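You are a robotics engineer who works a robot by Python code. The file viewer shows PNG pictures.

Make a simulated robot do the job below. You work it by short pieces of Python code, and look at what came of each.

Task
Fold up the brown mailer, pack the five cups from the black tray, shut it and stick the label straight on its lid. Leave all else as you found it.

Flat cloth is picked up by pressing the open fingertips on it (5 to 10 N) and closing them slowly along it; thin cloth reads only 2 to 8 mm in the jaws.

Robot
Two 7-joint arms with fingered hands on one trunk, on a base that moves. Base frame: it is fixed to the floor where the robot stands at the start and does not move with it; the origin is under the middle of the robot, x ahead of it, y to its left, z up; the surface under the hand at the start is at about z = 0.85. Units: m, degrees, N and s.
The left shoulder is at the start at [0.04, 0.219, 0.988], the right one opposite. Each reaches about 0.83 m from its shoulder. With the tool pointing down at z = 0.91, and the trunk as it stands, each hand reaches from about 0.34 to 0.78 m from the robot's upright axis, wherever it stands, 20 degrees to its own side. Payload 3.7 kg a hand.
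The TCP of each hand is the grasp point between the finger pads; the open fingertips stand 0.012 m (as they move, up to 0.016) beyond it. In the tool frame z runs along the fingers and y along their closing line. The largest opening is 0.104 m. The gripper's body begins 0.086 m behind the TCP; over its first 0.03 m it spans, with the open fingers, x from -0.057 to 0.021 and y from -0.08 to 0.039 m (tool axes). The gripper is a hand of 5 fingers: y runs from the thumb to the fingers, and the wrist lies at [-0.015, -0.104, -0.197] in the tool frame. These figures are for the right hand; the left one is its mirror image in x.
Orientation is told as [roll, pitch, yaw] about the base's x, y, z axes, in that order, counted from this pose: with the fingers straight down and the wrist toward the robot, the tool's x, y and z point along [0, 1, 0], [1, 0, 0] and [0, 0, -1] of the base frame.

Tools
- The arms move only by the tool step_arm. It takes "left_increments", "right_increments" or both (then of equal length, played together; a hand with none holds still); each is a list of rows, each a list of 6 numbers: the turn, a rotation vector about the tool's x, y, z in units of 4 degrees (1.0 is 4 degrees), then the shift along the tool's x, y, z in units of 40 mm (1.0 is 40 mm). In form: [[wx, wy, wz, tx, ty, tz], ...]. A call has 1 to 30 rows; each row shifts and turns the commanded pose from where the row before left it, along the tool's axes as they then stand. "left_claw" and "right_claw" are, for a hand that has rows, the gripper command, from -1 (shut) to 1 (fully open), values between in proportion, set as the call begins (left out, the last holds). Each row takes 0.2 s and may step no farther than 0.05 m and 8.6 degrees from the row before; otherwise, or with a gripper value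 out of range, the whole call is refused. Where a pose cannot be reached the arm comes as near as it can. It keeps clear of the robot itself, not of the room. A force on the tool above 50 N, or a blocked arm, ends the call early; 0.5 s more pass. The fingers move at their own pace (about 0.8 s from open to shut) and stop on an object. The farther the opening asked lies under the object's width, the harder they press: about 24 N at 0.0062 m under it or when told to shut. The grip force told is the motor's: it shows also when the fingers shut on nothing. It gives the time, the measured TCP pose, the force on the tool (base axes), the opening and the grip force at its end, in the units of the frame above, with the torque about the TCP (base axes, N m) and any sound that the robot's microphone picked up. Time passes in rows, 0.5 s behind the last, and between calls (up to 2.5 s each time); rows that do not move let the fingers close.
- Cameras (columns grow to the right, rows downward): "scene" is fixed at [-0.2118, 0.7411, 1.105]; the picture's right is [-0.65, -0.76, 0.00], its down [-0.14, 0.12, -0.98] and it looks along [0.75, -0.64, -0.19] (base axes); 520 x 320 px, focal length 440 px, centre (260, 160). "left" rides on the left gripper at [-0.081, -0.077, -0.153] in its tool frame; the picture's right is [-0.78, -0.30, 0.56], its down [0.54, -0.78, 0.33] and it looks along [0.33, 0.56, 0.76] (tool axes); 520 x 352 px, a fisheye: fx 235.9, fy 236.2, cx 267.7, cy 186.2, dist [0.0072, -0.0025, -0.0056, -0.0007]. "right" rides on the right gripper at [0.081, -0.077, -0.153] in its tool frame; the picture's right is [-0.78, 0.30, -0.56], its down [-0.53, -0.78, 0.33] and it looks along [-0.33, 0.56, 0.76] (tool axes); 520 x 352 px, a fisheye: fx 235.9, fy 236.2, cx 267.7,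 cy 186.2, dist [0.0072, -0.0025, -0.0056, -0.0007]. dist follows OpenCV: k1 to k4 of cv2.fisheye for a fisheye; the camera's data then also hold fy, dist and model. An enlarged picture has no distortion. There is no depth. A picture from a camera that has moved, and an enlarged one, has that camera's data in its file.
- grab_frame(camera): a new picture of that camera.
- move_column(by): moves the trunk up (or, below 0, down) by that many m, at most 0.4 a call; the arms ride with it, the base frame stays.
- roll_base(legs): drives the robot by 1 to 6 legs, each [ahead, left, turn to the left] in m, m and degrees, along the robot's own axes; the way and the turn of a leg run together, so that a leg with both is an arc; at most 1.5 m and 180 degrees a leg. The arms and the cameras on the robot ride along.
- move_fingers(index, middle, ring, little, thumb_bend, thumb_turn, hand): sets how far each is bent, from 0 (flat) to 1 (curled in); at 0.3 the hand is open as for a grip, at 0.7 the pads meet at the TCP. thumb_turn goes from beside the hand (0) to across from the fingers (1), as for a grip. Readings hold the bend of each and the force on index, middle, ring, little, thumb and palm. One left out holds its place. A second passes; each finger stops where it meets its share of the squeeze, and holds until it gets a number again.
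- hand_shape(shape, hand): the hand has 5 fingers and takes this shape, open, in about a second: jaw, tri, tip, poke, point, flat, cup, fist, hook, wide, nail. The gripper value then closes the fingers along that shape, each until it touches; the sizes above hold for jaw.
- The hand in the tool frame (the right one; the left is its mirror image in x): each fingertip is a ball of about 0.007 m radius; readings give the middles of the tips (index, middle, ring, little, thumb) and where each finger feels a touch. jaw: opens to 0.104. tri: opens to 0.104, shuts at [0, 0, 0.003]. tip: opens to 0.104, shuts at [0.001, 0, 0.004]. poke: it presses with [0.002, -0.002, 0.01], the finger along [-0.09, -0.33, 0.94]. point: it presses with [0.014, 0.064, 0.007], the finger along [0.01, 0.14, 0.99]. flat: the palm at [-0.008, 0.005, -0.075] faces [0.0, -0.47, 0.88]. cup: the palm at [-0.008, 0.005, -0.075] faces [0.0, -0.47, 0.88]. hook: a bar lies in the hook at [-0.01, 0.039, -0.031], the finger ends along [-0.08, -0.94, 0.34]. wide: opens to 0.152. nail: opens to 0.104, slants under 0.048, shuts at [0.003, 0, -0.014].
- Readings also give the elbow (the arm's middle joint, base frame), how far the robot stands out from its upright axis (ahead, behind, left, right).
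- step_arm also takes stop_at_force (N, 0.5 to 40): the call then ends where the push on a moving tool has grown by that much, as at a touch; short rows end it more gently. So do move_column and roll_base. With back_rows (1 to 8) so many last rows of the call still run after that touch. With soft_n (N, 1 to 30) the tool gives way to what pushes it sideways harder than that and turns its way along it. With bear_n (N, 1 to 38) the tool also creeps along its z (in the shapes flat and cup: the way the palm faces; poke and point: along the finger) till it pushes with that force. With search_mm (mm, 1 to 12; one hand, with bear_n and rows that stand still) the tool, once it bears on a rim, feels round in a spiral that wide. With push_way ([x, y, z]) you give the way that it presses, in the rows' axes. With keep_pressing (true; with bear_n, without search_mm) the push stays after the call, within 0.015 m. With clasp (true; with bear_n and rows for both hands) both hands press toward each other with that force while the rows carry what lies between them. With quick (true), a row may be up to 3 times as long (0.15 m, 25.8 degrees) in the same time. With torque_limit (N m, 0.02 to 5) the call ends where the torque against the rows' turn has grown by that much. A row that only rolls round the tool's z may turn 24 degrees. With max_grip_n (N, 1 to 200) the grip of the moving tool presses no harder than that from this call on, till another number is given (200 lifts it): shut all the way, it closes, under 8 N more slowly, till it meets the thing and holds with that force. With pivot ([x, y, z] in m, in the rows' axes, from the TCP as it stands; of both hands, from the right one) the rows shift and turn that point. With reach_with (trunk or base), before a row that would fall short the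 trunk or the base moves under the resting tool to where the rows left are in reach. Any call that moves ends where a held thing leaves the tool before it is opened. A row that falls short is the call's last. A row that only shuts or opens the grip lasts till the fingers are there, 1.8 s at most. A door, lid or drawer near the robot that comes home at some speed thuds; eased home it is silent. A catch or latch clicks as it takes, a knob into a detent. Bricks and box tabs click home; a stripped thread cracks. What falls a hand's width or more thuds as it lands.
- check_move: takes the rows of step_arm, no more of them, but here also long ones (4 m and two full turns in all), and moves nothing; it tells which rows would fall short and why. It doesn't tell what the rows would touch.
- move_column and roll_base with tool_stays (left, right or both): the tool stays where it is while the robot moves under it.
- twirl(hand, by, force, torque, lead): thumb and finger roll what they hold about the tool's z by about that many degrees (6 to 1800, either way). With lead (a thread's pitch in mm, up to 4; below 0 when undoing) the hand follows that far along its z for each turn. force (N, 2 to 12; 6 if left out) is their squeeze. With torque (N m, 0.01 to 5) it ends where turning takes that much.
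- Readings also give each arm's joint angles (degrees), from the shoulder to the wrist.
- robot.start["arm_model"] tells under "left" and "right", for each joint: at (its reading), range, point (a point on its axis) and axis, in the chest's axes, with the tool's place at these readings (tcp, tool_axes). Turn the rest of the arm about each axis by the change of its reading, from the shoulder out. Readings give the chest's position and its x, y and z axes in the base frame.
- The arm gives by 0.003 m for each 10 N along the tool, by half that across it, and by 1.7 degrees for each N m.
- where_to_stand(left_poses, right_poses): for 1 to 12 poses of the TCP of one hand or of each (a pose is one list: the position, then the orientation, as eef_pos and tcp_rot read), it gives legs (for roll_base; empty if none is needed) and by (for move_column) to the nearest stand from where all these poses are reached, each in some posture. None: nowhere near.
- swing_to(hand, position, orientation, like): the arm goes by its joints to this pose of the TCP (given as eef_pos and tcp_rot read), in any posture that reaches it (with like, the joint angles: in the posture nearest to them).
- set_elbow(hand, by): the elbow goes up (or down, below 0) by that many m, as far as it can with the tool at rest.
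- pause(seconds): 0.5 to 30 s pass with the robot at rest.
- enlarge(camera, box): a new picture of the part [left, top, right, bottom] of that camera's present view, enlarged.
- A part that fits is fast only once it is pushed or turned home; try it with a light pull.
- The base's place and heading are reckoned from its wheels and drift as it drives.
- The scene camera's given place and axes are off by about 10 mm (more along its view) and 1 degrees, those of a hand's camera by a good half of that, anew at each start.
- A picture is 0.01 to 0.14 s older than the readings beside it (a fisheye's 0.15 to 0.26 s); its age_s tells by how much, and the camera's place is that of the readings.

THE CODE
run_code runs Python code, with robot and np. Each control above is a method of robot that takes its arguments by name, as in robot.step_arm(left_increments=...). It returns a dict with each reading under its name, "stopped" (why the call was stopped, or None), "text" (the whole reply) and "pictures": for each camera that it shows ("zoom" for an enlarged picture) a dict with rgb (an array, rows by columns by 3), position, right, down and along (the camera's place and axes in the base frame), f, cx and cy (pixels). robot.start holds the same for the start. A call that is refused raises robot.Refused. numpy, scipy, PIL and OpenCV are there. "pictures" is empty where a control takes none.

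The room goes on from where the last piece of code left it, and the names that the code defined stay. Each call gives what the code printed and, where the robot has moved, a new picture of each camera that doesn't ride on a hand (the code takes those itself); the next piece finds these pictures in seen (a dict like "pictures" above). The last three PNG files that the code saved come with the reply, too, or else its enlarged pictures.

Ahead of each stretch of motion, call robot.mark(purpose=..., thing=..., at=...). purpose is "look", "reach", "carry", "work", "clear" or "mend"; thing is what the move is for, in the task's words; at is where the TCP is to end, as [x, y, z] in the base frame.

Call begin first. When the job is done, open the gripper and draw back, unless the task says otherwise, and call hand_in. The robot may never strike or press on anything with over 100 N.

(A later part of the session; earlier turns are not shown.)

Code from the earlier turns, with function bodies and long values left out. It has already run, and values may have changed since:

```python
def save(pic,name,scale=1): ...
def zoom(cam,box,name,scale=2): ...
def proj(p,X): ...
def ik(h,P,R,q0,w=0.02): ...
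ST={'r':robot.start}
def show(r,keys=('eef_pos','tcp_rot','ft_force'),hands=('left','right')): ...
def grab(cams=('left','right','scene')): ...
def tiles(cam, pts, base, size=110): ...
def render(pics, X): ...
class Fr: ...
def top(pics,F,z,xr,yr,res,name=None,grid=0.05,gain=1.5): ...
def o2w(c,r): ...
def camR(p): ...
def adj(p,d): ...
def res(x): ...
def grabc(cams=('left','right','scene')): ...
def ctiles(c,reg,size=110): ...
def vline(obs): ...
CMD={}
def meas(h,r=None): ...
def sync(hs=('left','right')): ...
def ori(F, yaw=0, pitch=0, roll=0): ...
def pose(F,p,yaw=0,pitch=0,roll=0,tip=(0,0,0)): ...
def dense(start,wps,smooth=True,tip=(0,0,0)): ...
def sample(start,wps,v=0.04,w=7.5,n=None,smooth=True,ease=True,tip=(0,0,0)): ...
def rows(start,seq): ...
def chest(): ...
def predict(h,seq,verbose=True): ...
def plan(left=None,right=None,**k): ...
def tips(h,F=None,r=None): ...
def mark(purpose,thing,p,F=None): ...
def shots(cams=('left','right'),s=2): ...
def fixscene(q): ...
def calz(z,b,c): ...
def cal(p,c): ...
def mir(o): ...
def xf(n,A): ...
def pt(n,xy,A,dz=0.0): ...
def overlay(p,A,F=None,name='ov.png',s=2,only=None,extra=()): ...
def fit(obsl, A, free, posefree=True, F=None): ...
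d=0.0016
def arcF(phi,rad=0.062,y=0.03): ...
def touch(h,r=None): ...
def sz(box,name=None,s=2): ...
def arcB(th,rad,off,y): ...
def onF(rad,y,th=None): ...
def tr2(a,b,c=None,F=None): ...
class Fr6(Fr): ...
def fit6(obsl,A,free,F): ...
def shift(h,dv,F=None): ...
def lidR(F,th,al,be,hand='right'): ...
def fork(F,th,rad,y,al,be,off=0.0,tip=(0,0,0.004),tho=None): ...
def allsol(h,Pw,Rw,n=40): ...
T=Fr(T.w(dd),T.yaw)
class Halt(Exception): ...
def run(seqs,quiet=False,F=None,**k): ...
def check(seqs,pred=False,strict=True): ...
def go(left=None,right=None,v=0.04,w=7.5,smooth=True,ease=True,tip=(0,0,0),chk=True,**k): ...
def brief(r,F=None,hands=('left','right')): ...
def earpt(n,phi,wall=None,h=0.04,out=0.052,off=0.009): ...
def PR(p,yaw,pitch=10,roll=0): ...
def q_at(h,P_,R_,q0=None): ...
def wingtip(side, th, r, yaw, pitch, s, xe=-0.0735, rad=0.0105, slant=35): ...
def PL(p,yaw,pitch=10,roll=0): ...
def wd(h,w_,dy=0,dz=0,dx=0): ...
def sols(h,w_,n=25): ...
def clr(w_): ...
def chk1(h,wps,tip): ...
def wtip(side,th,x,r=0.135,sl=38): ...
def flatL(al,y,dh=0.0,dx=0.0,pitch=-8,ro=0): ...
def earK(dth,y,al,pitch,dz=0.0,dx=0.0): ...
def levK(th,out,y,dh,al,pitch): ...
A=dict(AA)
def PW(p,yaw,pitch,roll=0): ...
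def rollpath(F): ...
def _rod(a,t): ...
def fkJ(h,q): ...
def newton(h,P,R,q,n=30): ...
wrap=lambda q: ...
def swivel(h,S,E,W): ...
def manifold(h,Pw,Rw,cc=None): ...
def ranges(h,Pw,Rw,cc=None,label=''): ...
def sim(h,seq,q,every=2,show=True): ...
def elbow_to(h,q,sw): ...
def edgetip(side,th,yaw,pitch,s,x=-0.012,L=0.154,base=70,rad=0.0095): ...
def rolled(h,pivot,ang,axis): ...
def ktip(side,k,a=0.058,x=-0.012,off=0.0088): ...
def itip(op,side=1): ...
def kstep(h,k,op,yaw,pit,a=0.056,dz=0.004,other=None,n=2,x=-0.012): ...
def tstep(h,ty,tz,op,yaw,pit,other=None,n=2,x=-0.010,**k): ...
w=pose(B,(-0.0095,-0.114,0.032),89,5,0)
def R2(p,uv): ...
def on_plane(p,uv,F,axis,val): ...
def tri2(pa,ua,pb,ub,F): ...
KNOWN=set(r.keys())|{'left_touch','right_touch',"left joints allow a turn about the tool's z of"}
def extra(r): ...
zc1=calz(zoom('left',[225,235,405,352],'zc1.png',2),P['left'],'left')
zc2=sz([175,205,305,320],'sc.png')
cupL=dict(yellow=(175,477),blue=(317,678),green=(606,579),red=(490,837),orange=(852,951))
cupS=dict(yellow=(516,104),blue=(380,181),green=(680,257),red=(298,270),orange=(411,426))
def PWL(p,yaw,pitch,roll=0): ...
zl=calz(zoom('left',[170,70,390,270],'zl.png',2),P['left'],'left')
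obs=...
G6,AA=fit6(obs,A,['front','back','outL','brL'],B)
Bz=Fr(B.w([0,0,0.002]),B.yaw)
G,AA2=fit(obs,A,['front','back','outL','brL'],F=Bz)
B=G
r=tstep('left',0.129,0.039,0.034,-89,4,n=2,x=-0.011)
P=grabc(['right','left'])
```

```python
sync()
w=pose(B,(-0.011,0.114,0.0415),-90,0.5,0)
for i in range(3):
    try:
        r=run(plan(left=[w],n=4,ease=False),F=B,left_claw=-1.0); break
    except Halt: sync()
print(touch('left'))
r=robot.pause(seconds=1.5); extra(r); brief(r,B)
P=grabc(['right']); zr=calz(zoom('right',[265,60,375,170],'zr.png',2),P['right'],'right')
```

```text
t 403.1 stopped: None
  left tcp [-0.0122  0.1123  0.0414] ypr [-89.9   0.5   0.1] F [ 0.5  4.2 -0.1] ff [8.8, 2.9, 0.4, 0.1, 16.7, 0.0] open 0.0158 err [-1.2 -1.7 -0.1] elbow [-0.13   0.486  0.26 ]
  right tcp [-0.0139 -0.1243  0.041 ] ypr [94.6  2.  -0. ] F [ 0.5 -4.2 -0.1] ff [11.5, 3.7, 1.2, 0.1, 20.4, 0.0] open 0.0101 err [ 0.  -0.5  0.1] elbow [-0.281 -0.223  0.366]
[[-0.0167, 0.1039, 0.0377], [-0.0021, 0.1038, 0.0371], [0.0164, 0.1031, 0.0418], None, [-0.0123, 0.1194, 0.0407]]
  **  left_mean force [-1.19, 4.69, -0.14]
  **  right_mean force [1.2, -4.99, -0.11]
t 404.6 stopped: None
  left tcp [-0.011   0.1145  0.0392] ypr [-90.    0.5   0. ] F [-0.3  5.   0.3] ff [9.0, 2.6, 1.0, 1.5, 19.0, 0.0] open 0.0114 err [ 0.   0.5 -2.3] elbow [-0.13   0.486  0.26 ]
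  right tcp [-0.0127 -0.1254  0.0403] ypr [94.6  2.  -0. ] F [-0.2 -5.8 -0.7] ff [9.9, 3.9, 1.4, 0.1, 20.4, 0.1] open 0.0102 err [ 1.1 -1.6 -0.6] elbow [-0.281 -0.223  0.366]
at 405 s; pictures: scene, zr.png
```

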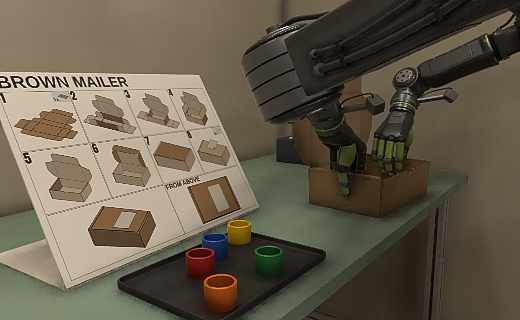

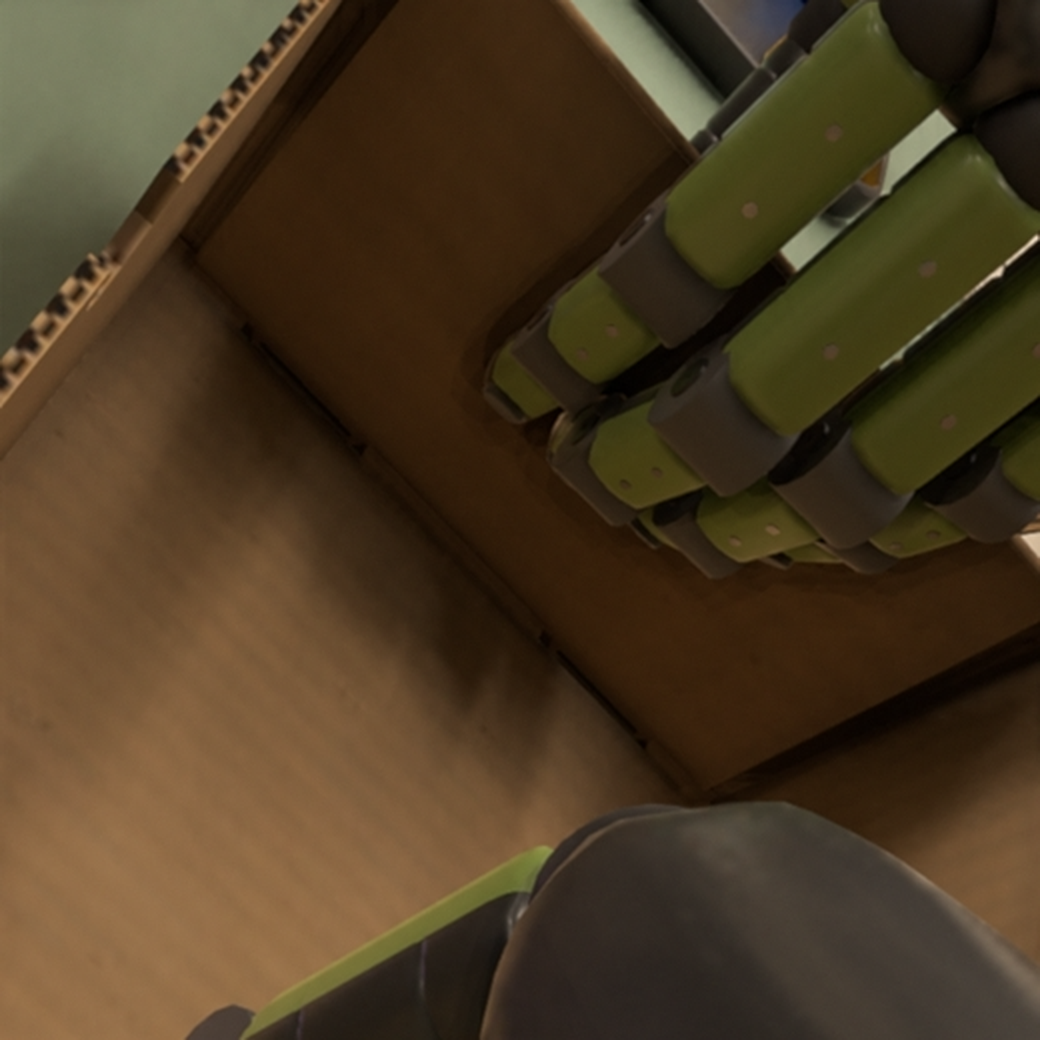

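```python
print(sorted(KNOWN))
mark('work','left inner wall of the brown mailer',(-0.011,0.116,0.034))
w=pose(B,(-0.011,0.1175,0.0345),-90,4,0)
r=run(plan(left=[w],n=5,ease=False),F=B)
print(r['text'])
P=grabc(['right']); zr=calz(zoom('right',[280,85,350,155],'zr.png',2),P['right'],'right')
```

```text
['chest axes', 'chest position', 'clock', "left joints allow a turn about the tool's z of", 'left_bend', 'left_eef_pos', 'left_elbow', 'left_finger forces', 'left_fingertips', 'left_ft_force', 'left_ft_torque', 'left_grip_force', 'left_joint angles', 'left_opening', 'left_shape', 'left_tcp_rot', 'left_touch', 'pictures', "right joints allow a turn about the tool's z of", 'right_bend', 'right_eef_pos', 'right_elbow', 'right_finger forces', 'right_fingertips', 'right_ft_force', 'right_ft_torque', 'right_grip_force', 'right_joint angles', 'right_opening', 'right_shape', 'right_tcp_rot', 'right_touch', 'robot x, y, heading', 'stands out', 'stopped', 'stops so far', 'text', 'trunk travel left (down, up)']
t 405.9 stopped: None
  left tcp [-0.012   0.1159  0.0393] ypr [-90.4   3.6  -0.1] F [1.5 1.9 6.6] ff [11.4, 3.8, 1.1, 0.8, 18.1, 0.1] open 0.0113 err [-1.  -1.6  4.8] elbow [-0.125  0.481  0.265]
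  right tcp [-0.0134 -0.1241  0.0407] ypr [94.8  1.9 -0. ] F [-0.4 -3.  -0.9] ff [11.1, 4.4, 1.7, 0.0, 19.8, 0.1] open 0.0106 err [ 0.5 -0.3 -0.2] elbow [-0.281 -0.223  0.366]
clock: 405.9
left_eef_pos: [0.3128, 0.0676, 0.8913]
left_tcp_rot: [-0.1, 3.6, -80.8]
left_ft_force: [1.2, 2.1, 6.6]
left_ft_torque: [-0.05, 0.02, -0.05]
left_opening: 0.0113
left_grip_force: 24.1
left_shape: wide
left_bend: [0.69, 0.69, 0.68, 0.7, 0.66, 1.0]
left_finger forces: [11.4, 3.8, 1.1, 0.8, 18.1, 0.1]
left_fingertips: [[-0.0049, 0.0106, 0.0028], [0.0112, 0.0101, 0.002], [0.028, 0.0126, -0.0011], [0.0436, 0.0112, -0.0131], [0.0, -0.0083, 0.0009]]
left_touch: [[-0.0055, 0.0062, 0.0029], [0.0111, 0.006, 0.0014], [0.0281, 0.0061, -0.0011], [0.0432, 0.0048, -0.012], [0.0, -0.0032, 0.0009]]
left_joint angles: [68.9, -6.1, -85.1, 66.8, 83.2, -57.8, -28.5]
left_elbow: [0.139, 0.4013, 1.1154]
right_eef_pos: [0.3512, -0.1693, 0.8927]
right_tcp_rot: [0.0, 1.9, 104.4]
right_ft_force: [0.1, -3.0, -0.9]
right_ft_torque: [0.02, 0.01, 0.0]
right_opening: 0.0106
right_grip_force: 24.2
right_shape: wide
right_bend: [0.66, 0.67, 0.68, 0.7, 0.68, 1.0]
right_finger forces: [11.1, 4.4, 1.7, 0.0, 19.8, 0.1]
right_fingertips: [[0.0057, 0.0137, 0.0027], [-0.0119, 0.012, 0.0029], [-0.0282, 0.0107, -0.0011], [-0.0426, 0.0095, -0.0118], [0.0011, -0.0061, 0.0004]]
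right_touch: [[0.0063, 0.0087, 0.0042], [-0.0113, 0.0067, 0.0031], [-0.0276, 0.006, -0.0006], -, [0.0005, -0.0008, 0.0009]]
right_joint angles: [87.2, 76.6, -111.2, 79.4, 131.8, -68.9, -101.6]
right_elbow: [0.1253, -0.3195, 1.2158]
left joints allow a turn about the tool's z of: [30.0, -100.0]
trunk travel left (down, up): [-0.462, 0.009]
robot x, y, heading: [-0.1445, 0.1474, 15.1]
stands out: [0.491, 0.296, 0.275, 0.594]
chest position: [-0.1372, 0.1469, 1.2245]
chest axes: [[0.9639, 0.2663, -0.0017], [-0.2663, 0.9639, 0.0029], [0.0024, -0.0023, 1.0]]
stops so far: 2
at 406 s; pictures: scene, zr.png
```

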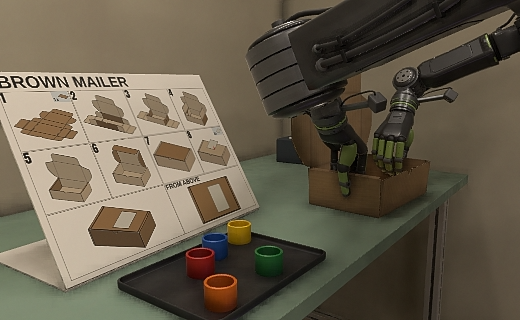

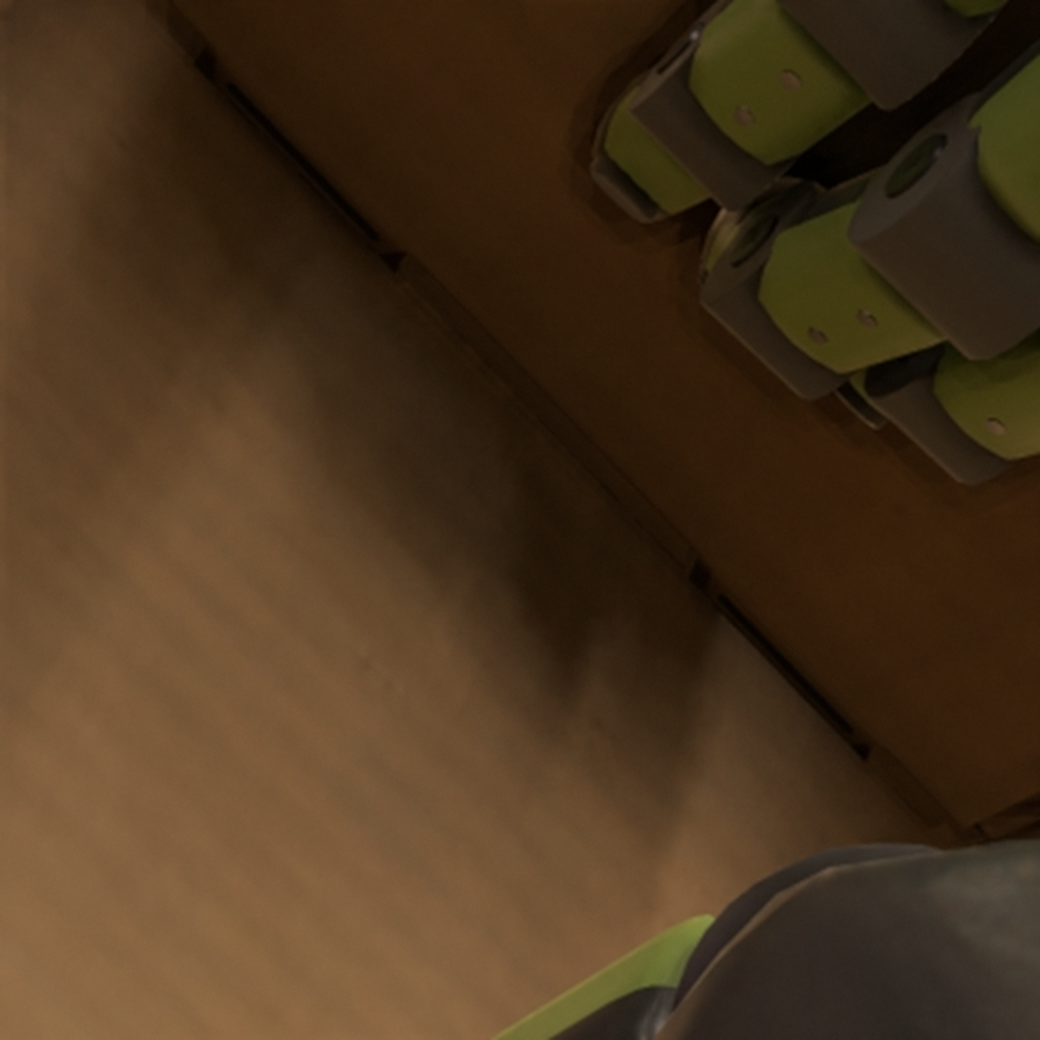

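```python
KNOWN|={'left_mean force','right_mean force'}
w=pose(B,(-0.011,0.1185,0.033),-90,18,0)
sq=plan(left=[w],w=2.0,ease=False); print(len(sq['left']))
r=run(sq,F=B)
print(touch('left'))
P=grabc(['right']); zr=calz(zoom('right',[280,85,350,155],'zr.png',2),P['right'],'right')
```

```text
7
t 407.7 stopped: None
  left tcp [-0.0129  0.1143  0.0394] ypr [-90.1  17.2   0.1] F [ 1.4 -1.3  9.7] ff [14.3, 5.7, 0.7, 0.0, 19.9, 0.0] open 0.0113 err [-1.9 -4.2  6.4] elbow [-0.131  0.429  0.29 ]
  right tcp [-0.0136 -0.1237  0.0404] ypr [94.8  1.8  0. ] F [ 0.  -3.6 -0.1] ff [11.2, 4.1, 1.8, 0.1, 19.6, 0.0] open 0.0106 err [ 0.3  0.1 -0.5] elbow [-0.281 -0.223  0.366]
[[-0.0181, 0.1097, 0.0342], [-0.0002, 0.1108, 0.0311], [0.0144, 0.1094, 0.0373], None, [-0.0127, 0.1192, 0.0409]]
at 408 s; pictures: scene, zr.png
```

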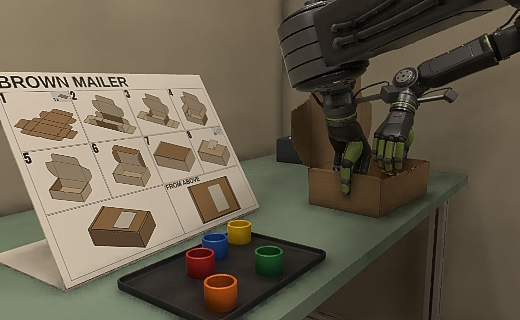

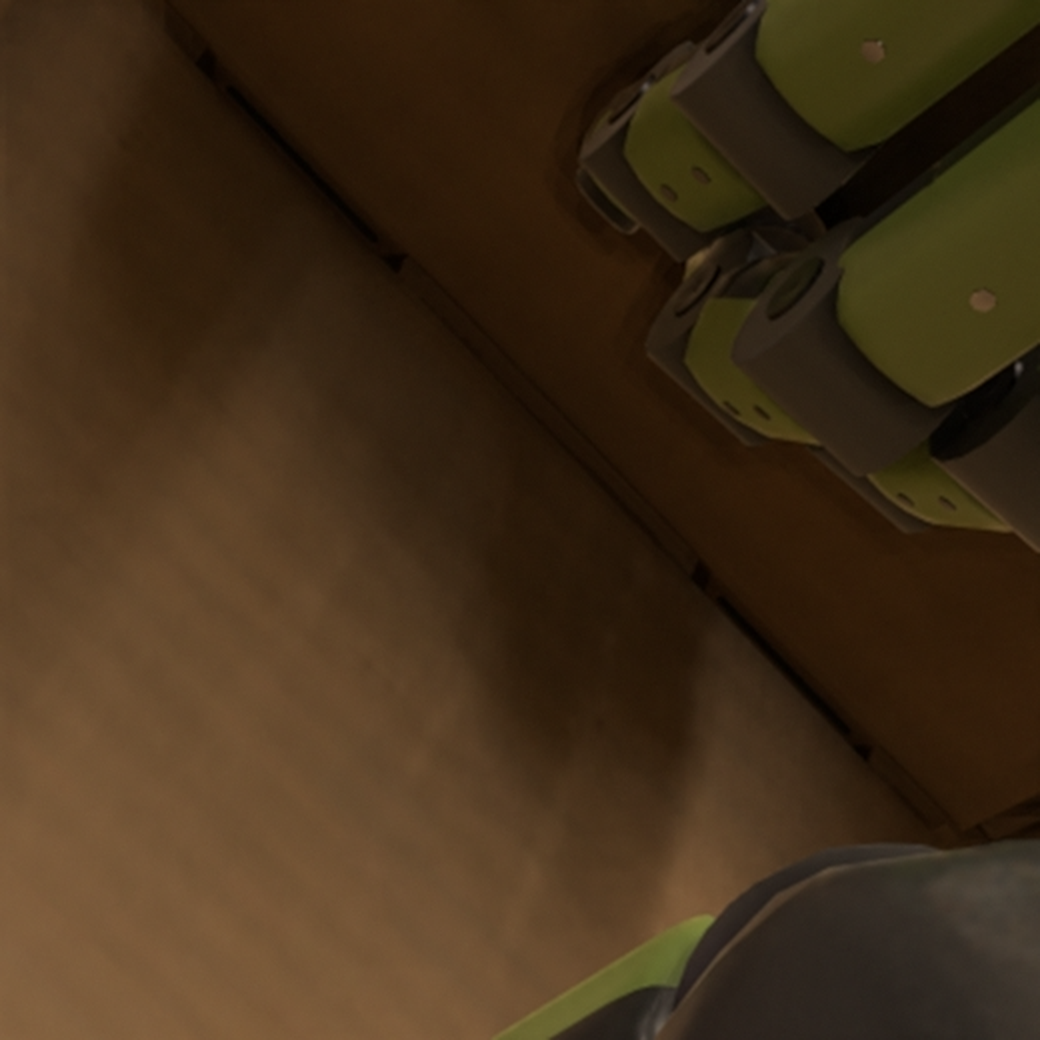

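```python
wl=pose(B,(-0.012,0.1145,0.041),-90,12,0); wr=shift('right',[0,0,0.001])
mark('clear','side walls of the brown mailer',(-0.012,0.1145,0.041))
sq=plan(left=[wl],right=[wr],n=4,ease=False)
try: r=run(sq,F=B,left_claw=0.022/0.076-1,right_claw=0.022/0.076-1)
except Halt: sync()
print(touch('left'),touch('right'))
P=grabc(['right','left']); zr=calz(zoom('right',[270,70,360,160],'zr.png',2),P['right'],'right')
uv=proj(P['left'],B.w(np.array([[0,-0.11,0.02]])))[0]; print(uv)
zl=calz(zoom('left',[int(uv[0]-45),max(0,int(uv[1]-45)),int(uv[0]+45),max(0,int(uv[1]-45))+90],'zl.png',2),P['left'],'left')
```

```text
t 409.0 stopped: None
  left tcp [-0.0115  0.1127  0.042 ] ypr [-90.3  11.7   0.1] F [ 0.2 -0.1 -0.9] ff [0.1, 0.0, 0.0, 0.0, 0.0, 0.0] open 0.0211 err [ 0.5 -1.8  1. ] elbow [-0.124  0.446  0.279]
  right tcp [-0.0138 -0.1224  0.0429] ypr [94.8  1.9 -0. ] F [-0.8 -0.3  0.2] ff [0.0, 0.0, 0.0, 0.1, 0.0, 0.0] open 0.0217 err [0.1 1.4 1. ] elbow [-0.282 -0.224  0.363]
None None
[200.8541  82.9125]
at 409 s; pictures: scene, zr.png, zl.png
```

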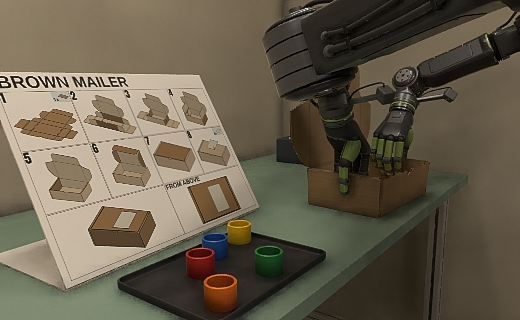

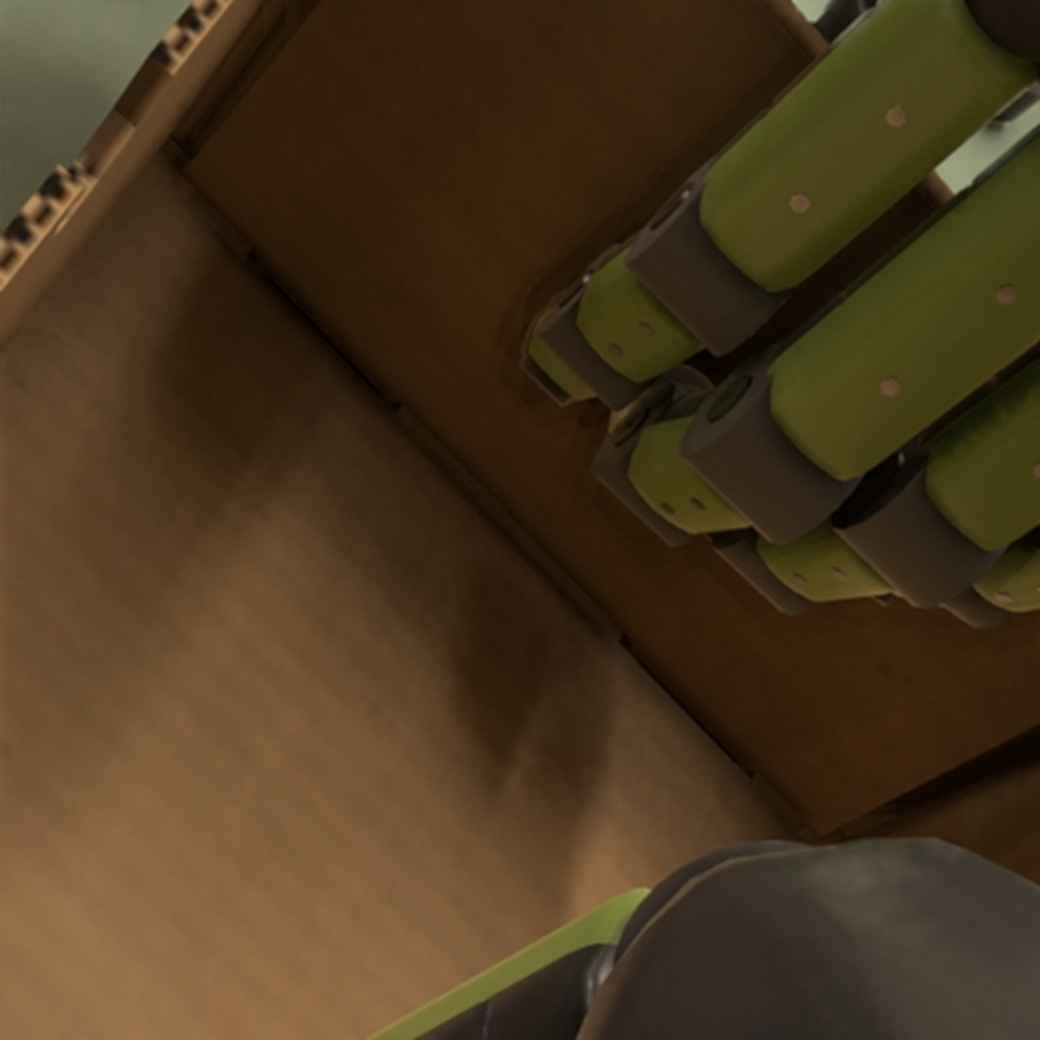

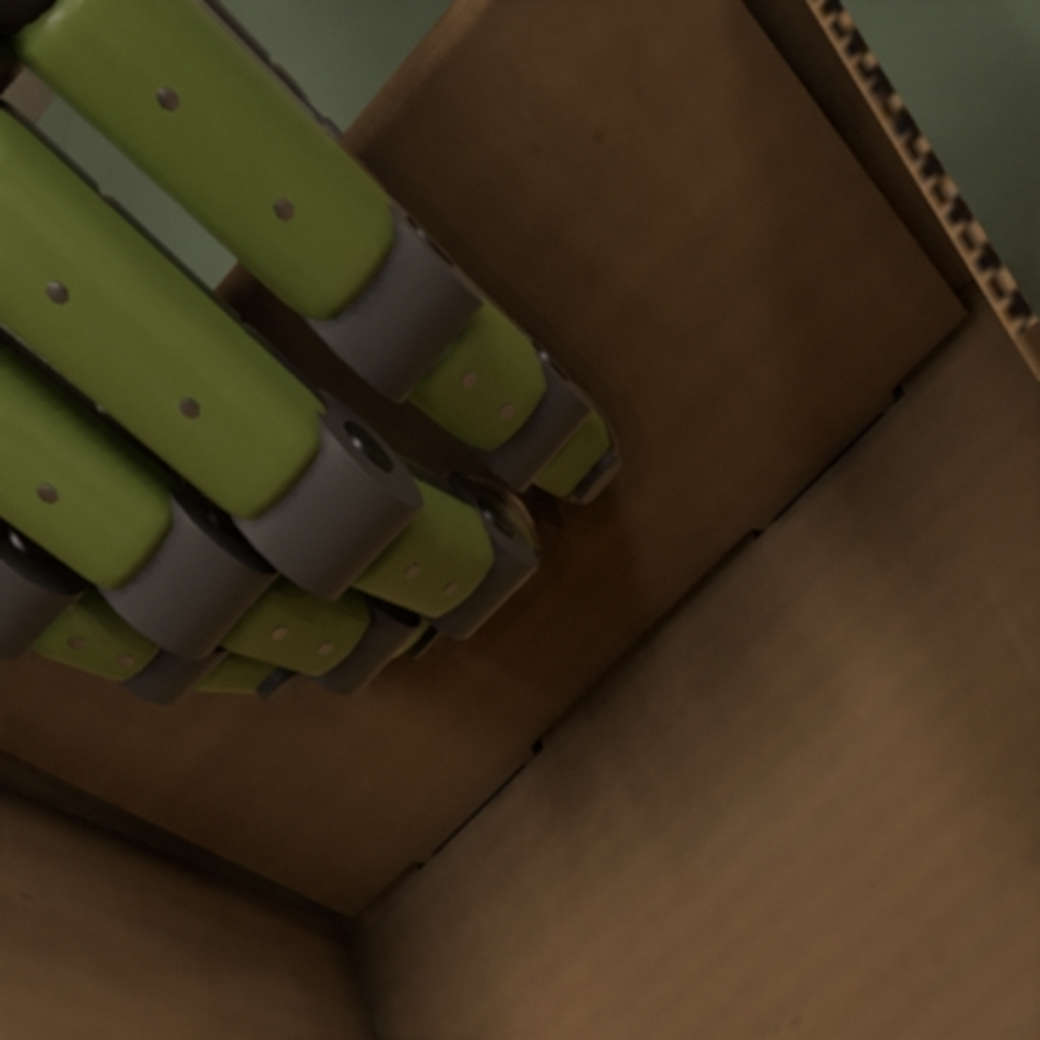

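```python
r=ST['r']
tl=np.array(r['left_fingertips'][1]); tr=np.array(r['right_fingertips'][1]); print(tl,tr,r['left_fingertips'][0],r['right_fingertips'][0])
def both(z,dy=0,pl=2):
    return pose(B,(0.0,0.1125-dy,z),-90,pl,0,tip=tl),pose(B,(-0.002,-0.118+dy,z),91,2,0,tip=tr)
a1,b1=both(0.085,0.017,5); a2,b2=both(0.097,0.008); a3,b3=both(0.090)
mark('reach','tops of the side walls of the brown mailer',B.l(a3[0]))
r=go(left=[a1,a2,a3],right=[b1,b2,b3],tip={'left':tl,'right':tr},v=0.02,F=B)
print(tips('left')[:3],tips('right')[:3])
a4,b4=both(0.0765)
mark('work','tops of the side walls of the brown mailer',B.l(a4[0]))
r=go(left=[a4],right=[b4],tip={'left':tl,'right':tr},v=0.003,F=B)
print(touch('left'),touch('right'))
P=grabc(['right','left'])
uv=proj(P['right'],B.w(np.array([[0,0.11,0.02]])))[0]
zr=calz(zoom('right',[int(uv[0]-45),max(0,int(uv[1]-45)),int(uv[0]+45),max(0,int(uv[1]-45))+90],'zr.png',2),P['right'],'right')
uv=proj(P['left'],B.w(np.array([[0,-0.11,0.02]])))[0]
zl=calz(zoom('left',[int(uv[0]-45),max(0,int(uv[1]-45)),int(uv[0]+45),max(0,int(uv[1]-45))+90],'zl.png',2),P['left'],'left')
```

```text
[0.0115 0.0173 0.0028] [-0.0113  0.0181  0.0039] [-0.0046, 0.0169, 0.004] [0.0064, 0.0176, 0.0045]
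t 410.6 stopped: None
  left tcp [-0.0121  0.1294  0.0938] ypr [-90.3   2.    0.1] F [ 0.1  0.3 -0.3] ff [0.0, 0.0, 0.0, 0.0, 0.1, 0.0] open 0.0225 err [-0.6 -0.3  0.4] elbow [-0.119  0.506  0.292]
  right tcp [-0.0118 -0.1351  0.0948] ypr [91.2  1.7  0.1] F [ 0.2 -0.5 -0.2] ff [0.1, 0.0, 0.1, 0.0, 0.0, 0.0] open 0.0216 err [1.1 1.  0.3] elbow [-0.301 -0.23   0.372]
[[-0.0183  0.1117  0.0891]
 [-0.0016  0.1112  0.0888]
 [ 0.0155  0.1109  0.0919]] [[-0.0186 -0.1178  0.0898]
 [-0.0009 -0.1169  0.0903]
 [ 0.0143 -0.116   0.0939]]
  **  heard click, click, click, click
  **  heard: click, click, click, click
t 412.3 stopped: None
  left tcp [-0.0122  0.1278  0.0846] ypr [-90.2   1.7   0.3] F [ 2.6 -1.5  6.8] ff [0.1, 7.3, 0.0, 0.0, 0.1, 0.1] open 0.0231 err [-0.7 -1.9  4.7] elbow [-0.119  0.502  0.289]
  right tcp [-0.0117 -0.1342  0.0863] ypr [91.3  1.2  0. ] F [-0.4  0.5 11.4] ff [10.1, 0.3, 0.0, 0.0, 0.0, 0.0] open 0.0223 err [1.3 1.9 5.3] elbow [-0.299 -0.228  0.373]
  !! heard: click, click, click, click
[None, [-0.0049, 0.1134, 0.0747], None, None, None] [[-0.0213, -0.1176, 0.0753], None, None, None, None]
at 412 s; pictures: scene, zr.png, zl.png
```

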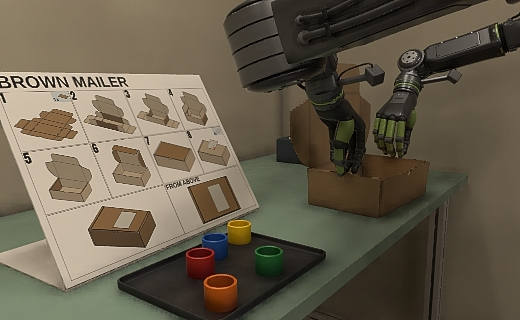

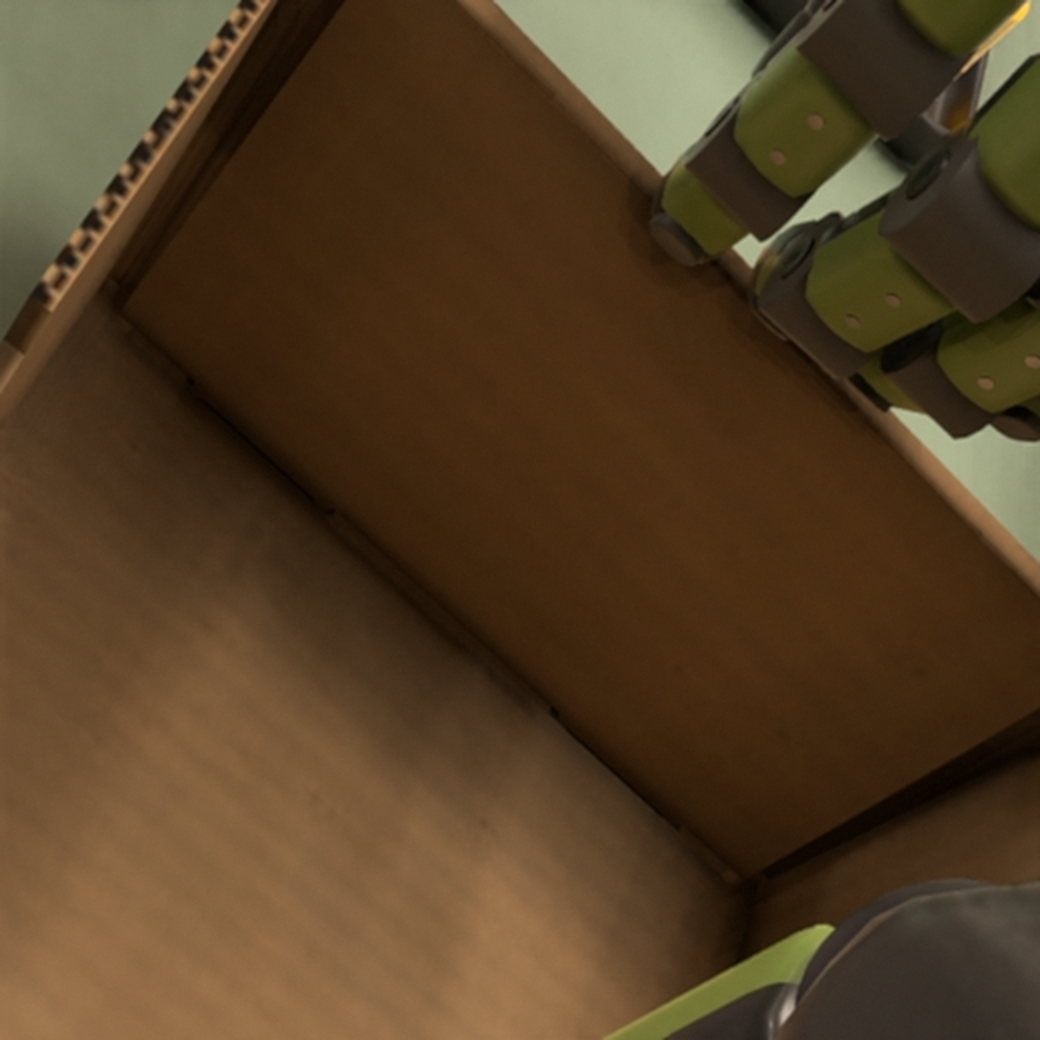

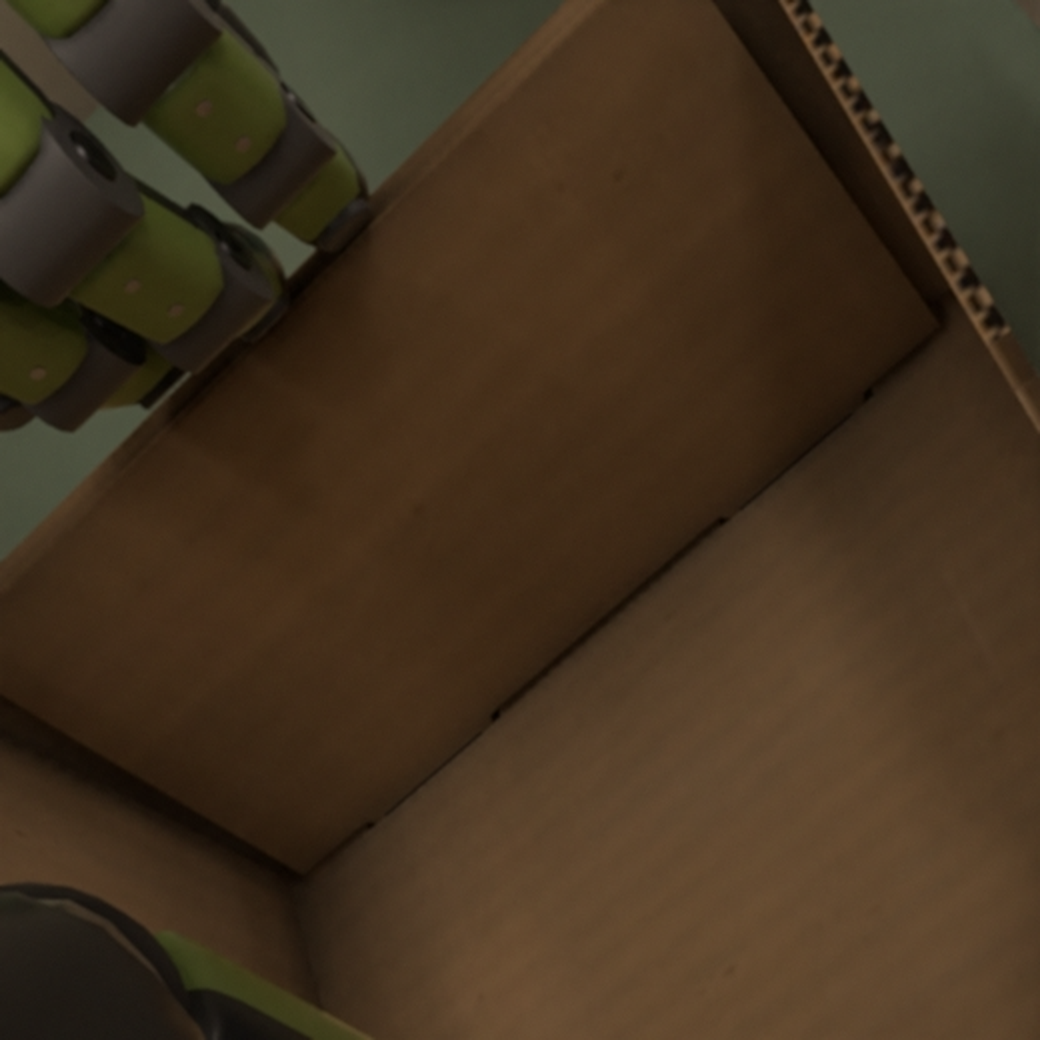

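```python
A.update(outL=90,brL=90,inL=90,outR=90,brR=90,inR=90,front=85,back=85)
for k in cupL: print(k,np.round(on_plane(zc1,cupL[k],T,2,0.033),4),np.round(on_plane(zc2,cupS[k],T,2,0.033),4))
Bo=Fr(B.w([0,-0.002,0]),B.yaw)
Bn=Fr(T.w([-0.035,0.10,0.002]),T.yaw+1.0)
def moved(h,dz):
    P_,R_=CMD[h]; return Bn.w(Bo.l(P_)+[0,0,dz]),Bn.R@Bo.R.T@R_
mark('carry','brown mailer',Bn.l(moved('left',0.001)[0]),Bn)
r=go(left=[moved('left',0.001)],right=[moved('right',0.0025)],v=0.02,F=Bn)
B=Bn
print(touch('left'),touch('right'))
Wl=[shift('left',[0,0.005,0.04],B),pose(T,(0.04,0.345,0.12),-100,0,0)]
Wr=[shift('right',[0,-0.005,0.03],B),pose(B,(-0.01,-0.26,0.15),85,0,0)]
mark('reach','yellow cup',(0.04,0.345,0.12),T)
r=go(left=Wl,right=Wr,F=B)
r=robot.hand_shape(shape='tri',hand='left'); ST['r']=r; print(r['left_fingertips'],r['left_opening'])
P=grabc(); overlay(P['left'],A,name='ov.png'); overlay(P['right'],A,name='ov2.png')
```

```text
yellow [0.0482 0.3802 0.033 ] [0.0389 0.3808 0.033 ]
blue [0.0367 0.45   0.033 ] [0.0265 0.45   0.033 ]
green [-0.0588  0.4443  0.033 ] [-0.0668  0.4449  0.033 ]
red [0.0101 0.5056 0.033 ] [0.0004 0.5055 0.033 ]
orange [-0.068   0.5509  0.033 ] [-0.0769  0.5501  0.033 ]
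t 414.2 stopped: None
  left tcp [-0.0109  0.1287  0.085 ] ypr [-90.    1.2   0.4] F [ 2.2 -1.1  7.4] ff [5.4, 3.5, 0.0, 0.1, 0.1, 0.0] open 0.023 err [ 0.6 -3.   4.1] elbow [-0.134  0.608  0.292]
  right tcp [-0.0116 -0.1322  0.0828] ypr [91.1  1.9  0.2] F [-0.6  1.5 -0.8] ff [0.7, 0.4, 0.0, 0.0, 0.1, 0.0] open 0.0218 err [ 1.3  1.9 -0.7] elbow [-0.293 -0.227  0.371]
[[-0.0188, 0.1103, 0.0736], [-0.0018, 0.1102, 0.0736], None, None, None] [[-0.0192, -0.1194, 0.0784], [-0.0007, -0.12, 0.08], None, None, None]
t 415.8 stopped: None
  left tcp [0.0788 0.2431 0.1177] ypr [-100.8    0.    -0.2] F [ 0.2 -0.   0.2] ff [0.0, 0.0, 0.0, 0.0, 0.0, 0.0] open 0.0224 err [-0.5 -0.5 -0.3] elbow [-0.145  0.643  0.305]
  right tcp [-0.0103 -0.2588  0.1517] ypr [85.3 -0.1  0.1] F [0.2 0.1 1. ] ff [0.0, 0.0, 0.0, 0.1, 0.0, 0.1] open 0.0222 err [-0.3  1.2  1.7] elbow [-0.326 -0.238  0.373]
[[-0.0089, 0.0578, 0.0032], [0.0094, 0.058, 0.0047], [0.0251, -0.0078, -0.0532], [0.036, -0.0093, -0.0588], [-0.0012, -0.0588, 0.0021]] 0.0967
at 417 s; pictures: scene, ov.png, ov2.png
```

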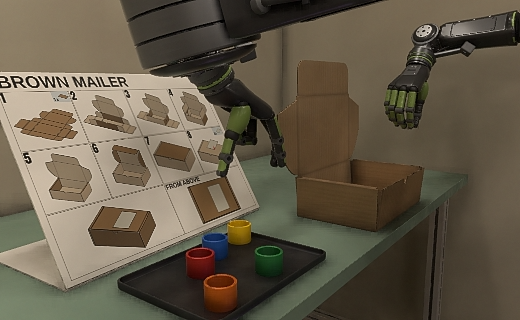

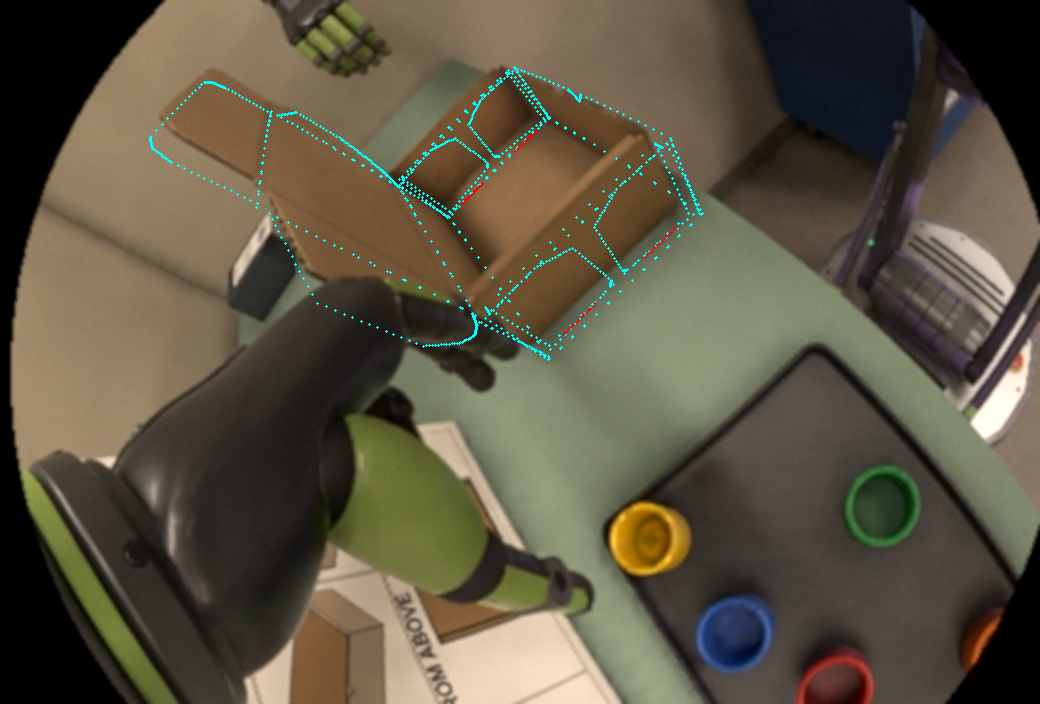

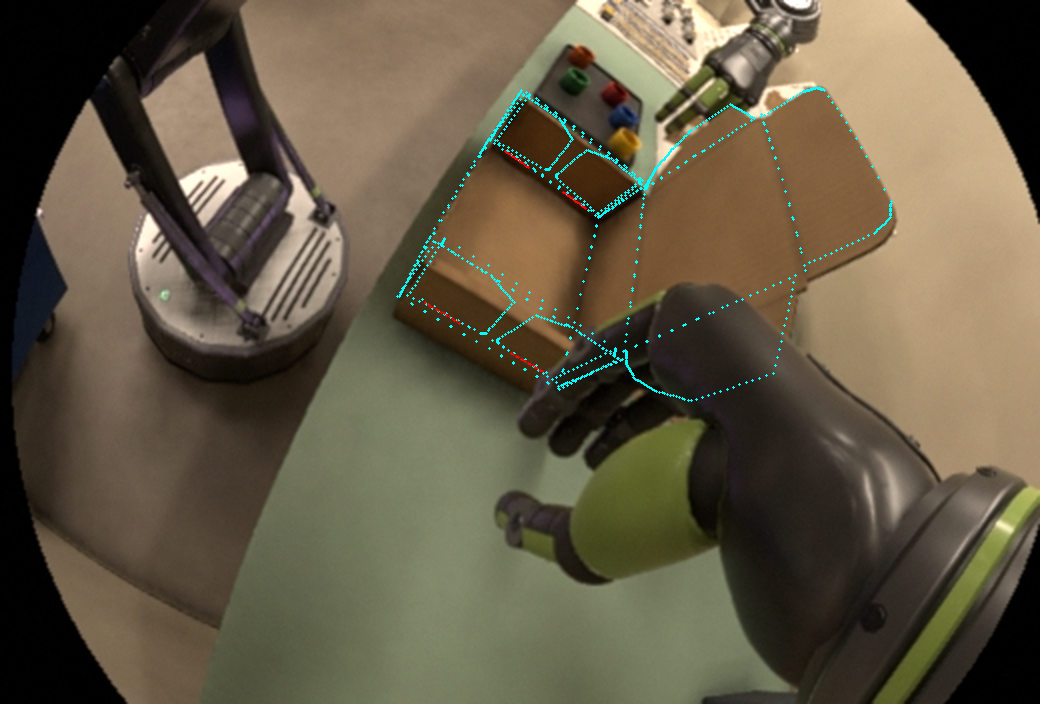

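```python
P=grabc()
zc3=calz(zoom('left',[290,200,520,352],'zc3.png',2),P['left'],'left')
zl=calz(zoom('left',[190,20,360,190],'zl.png',2),P['left'],'left')
zr=calz(zoom('right',[185,35,345,205],'zr.png',2),P['right'],'right')
```

```text
at 420 s; pictures: zc3.png, zl.png, zr.png
```

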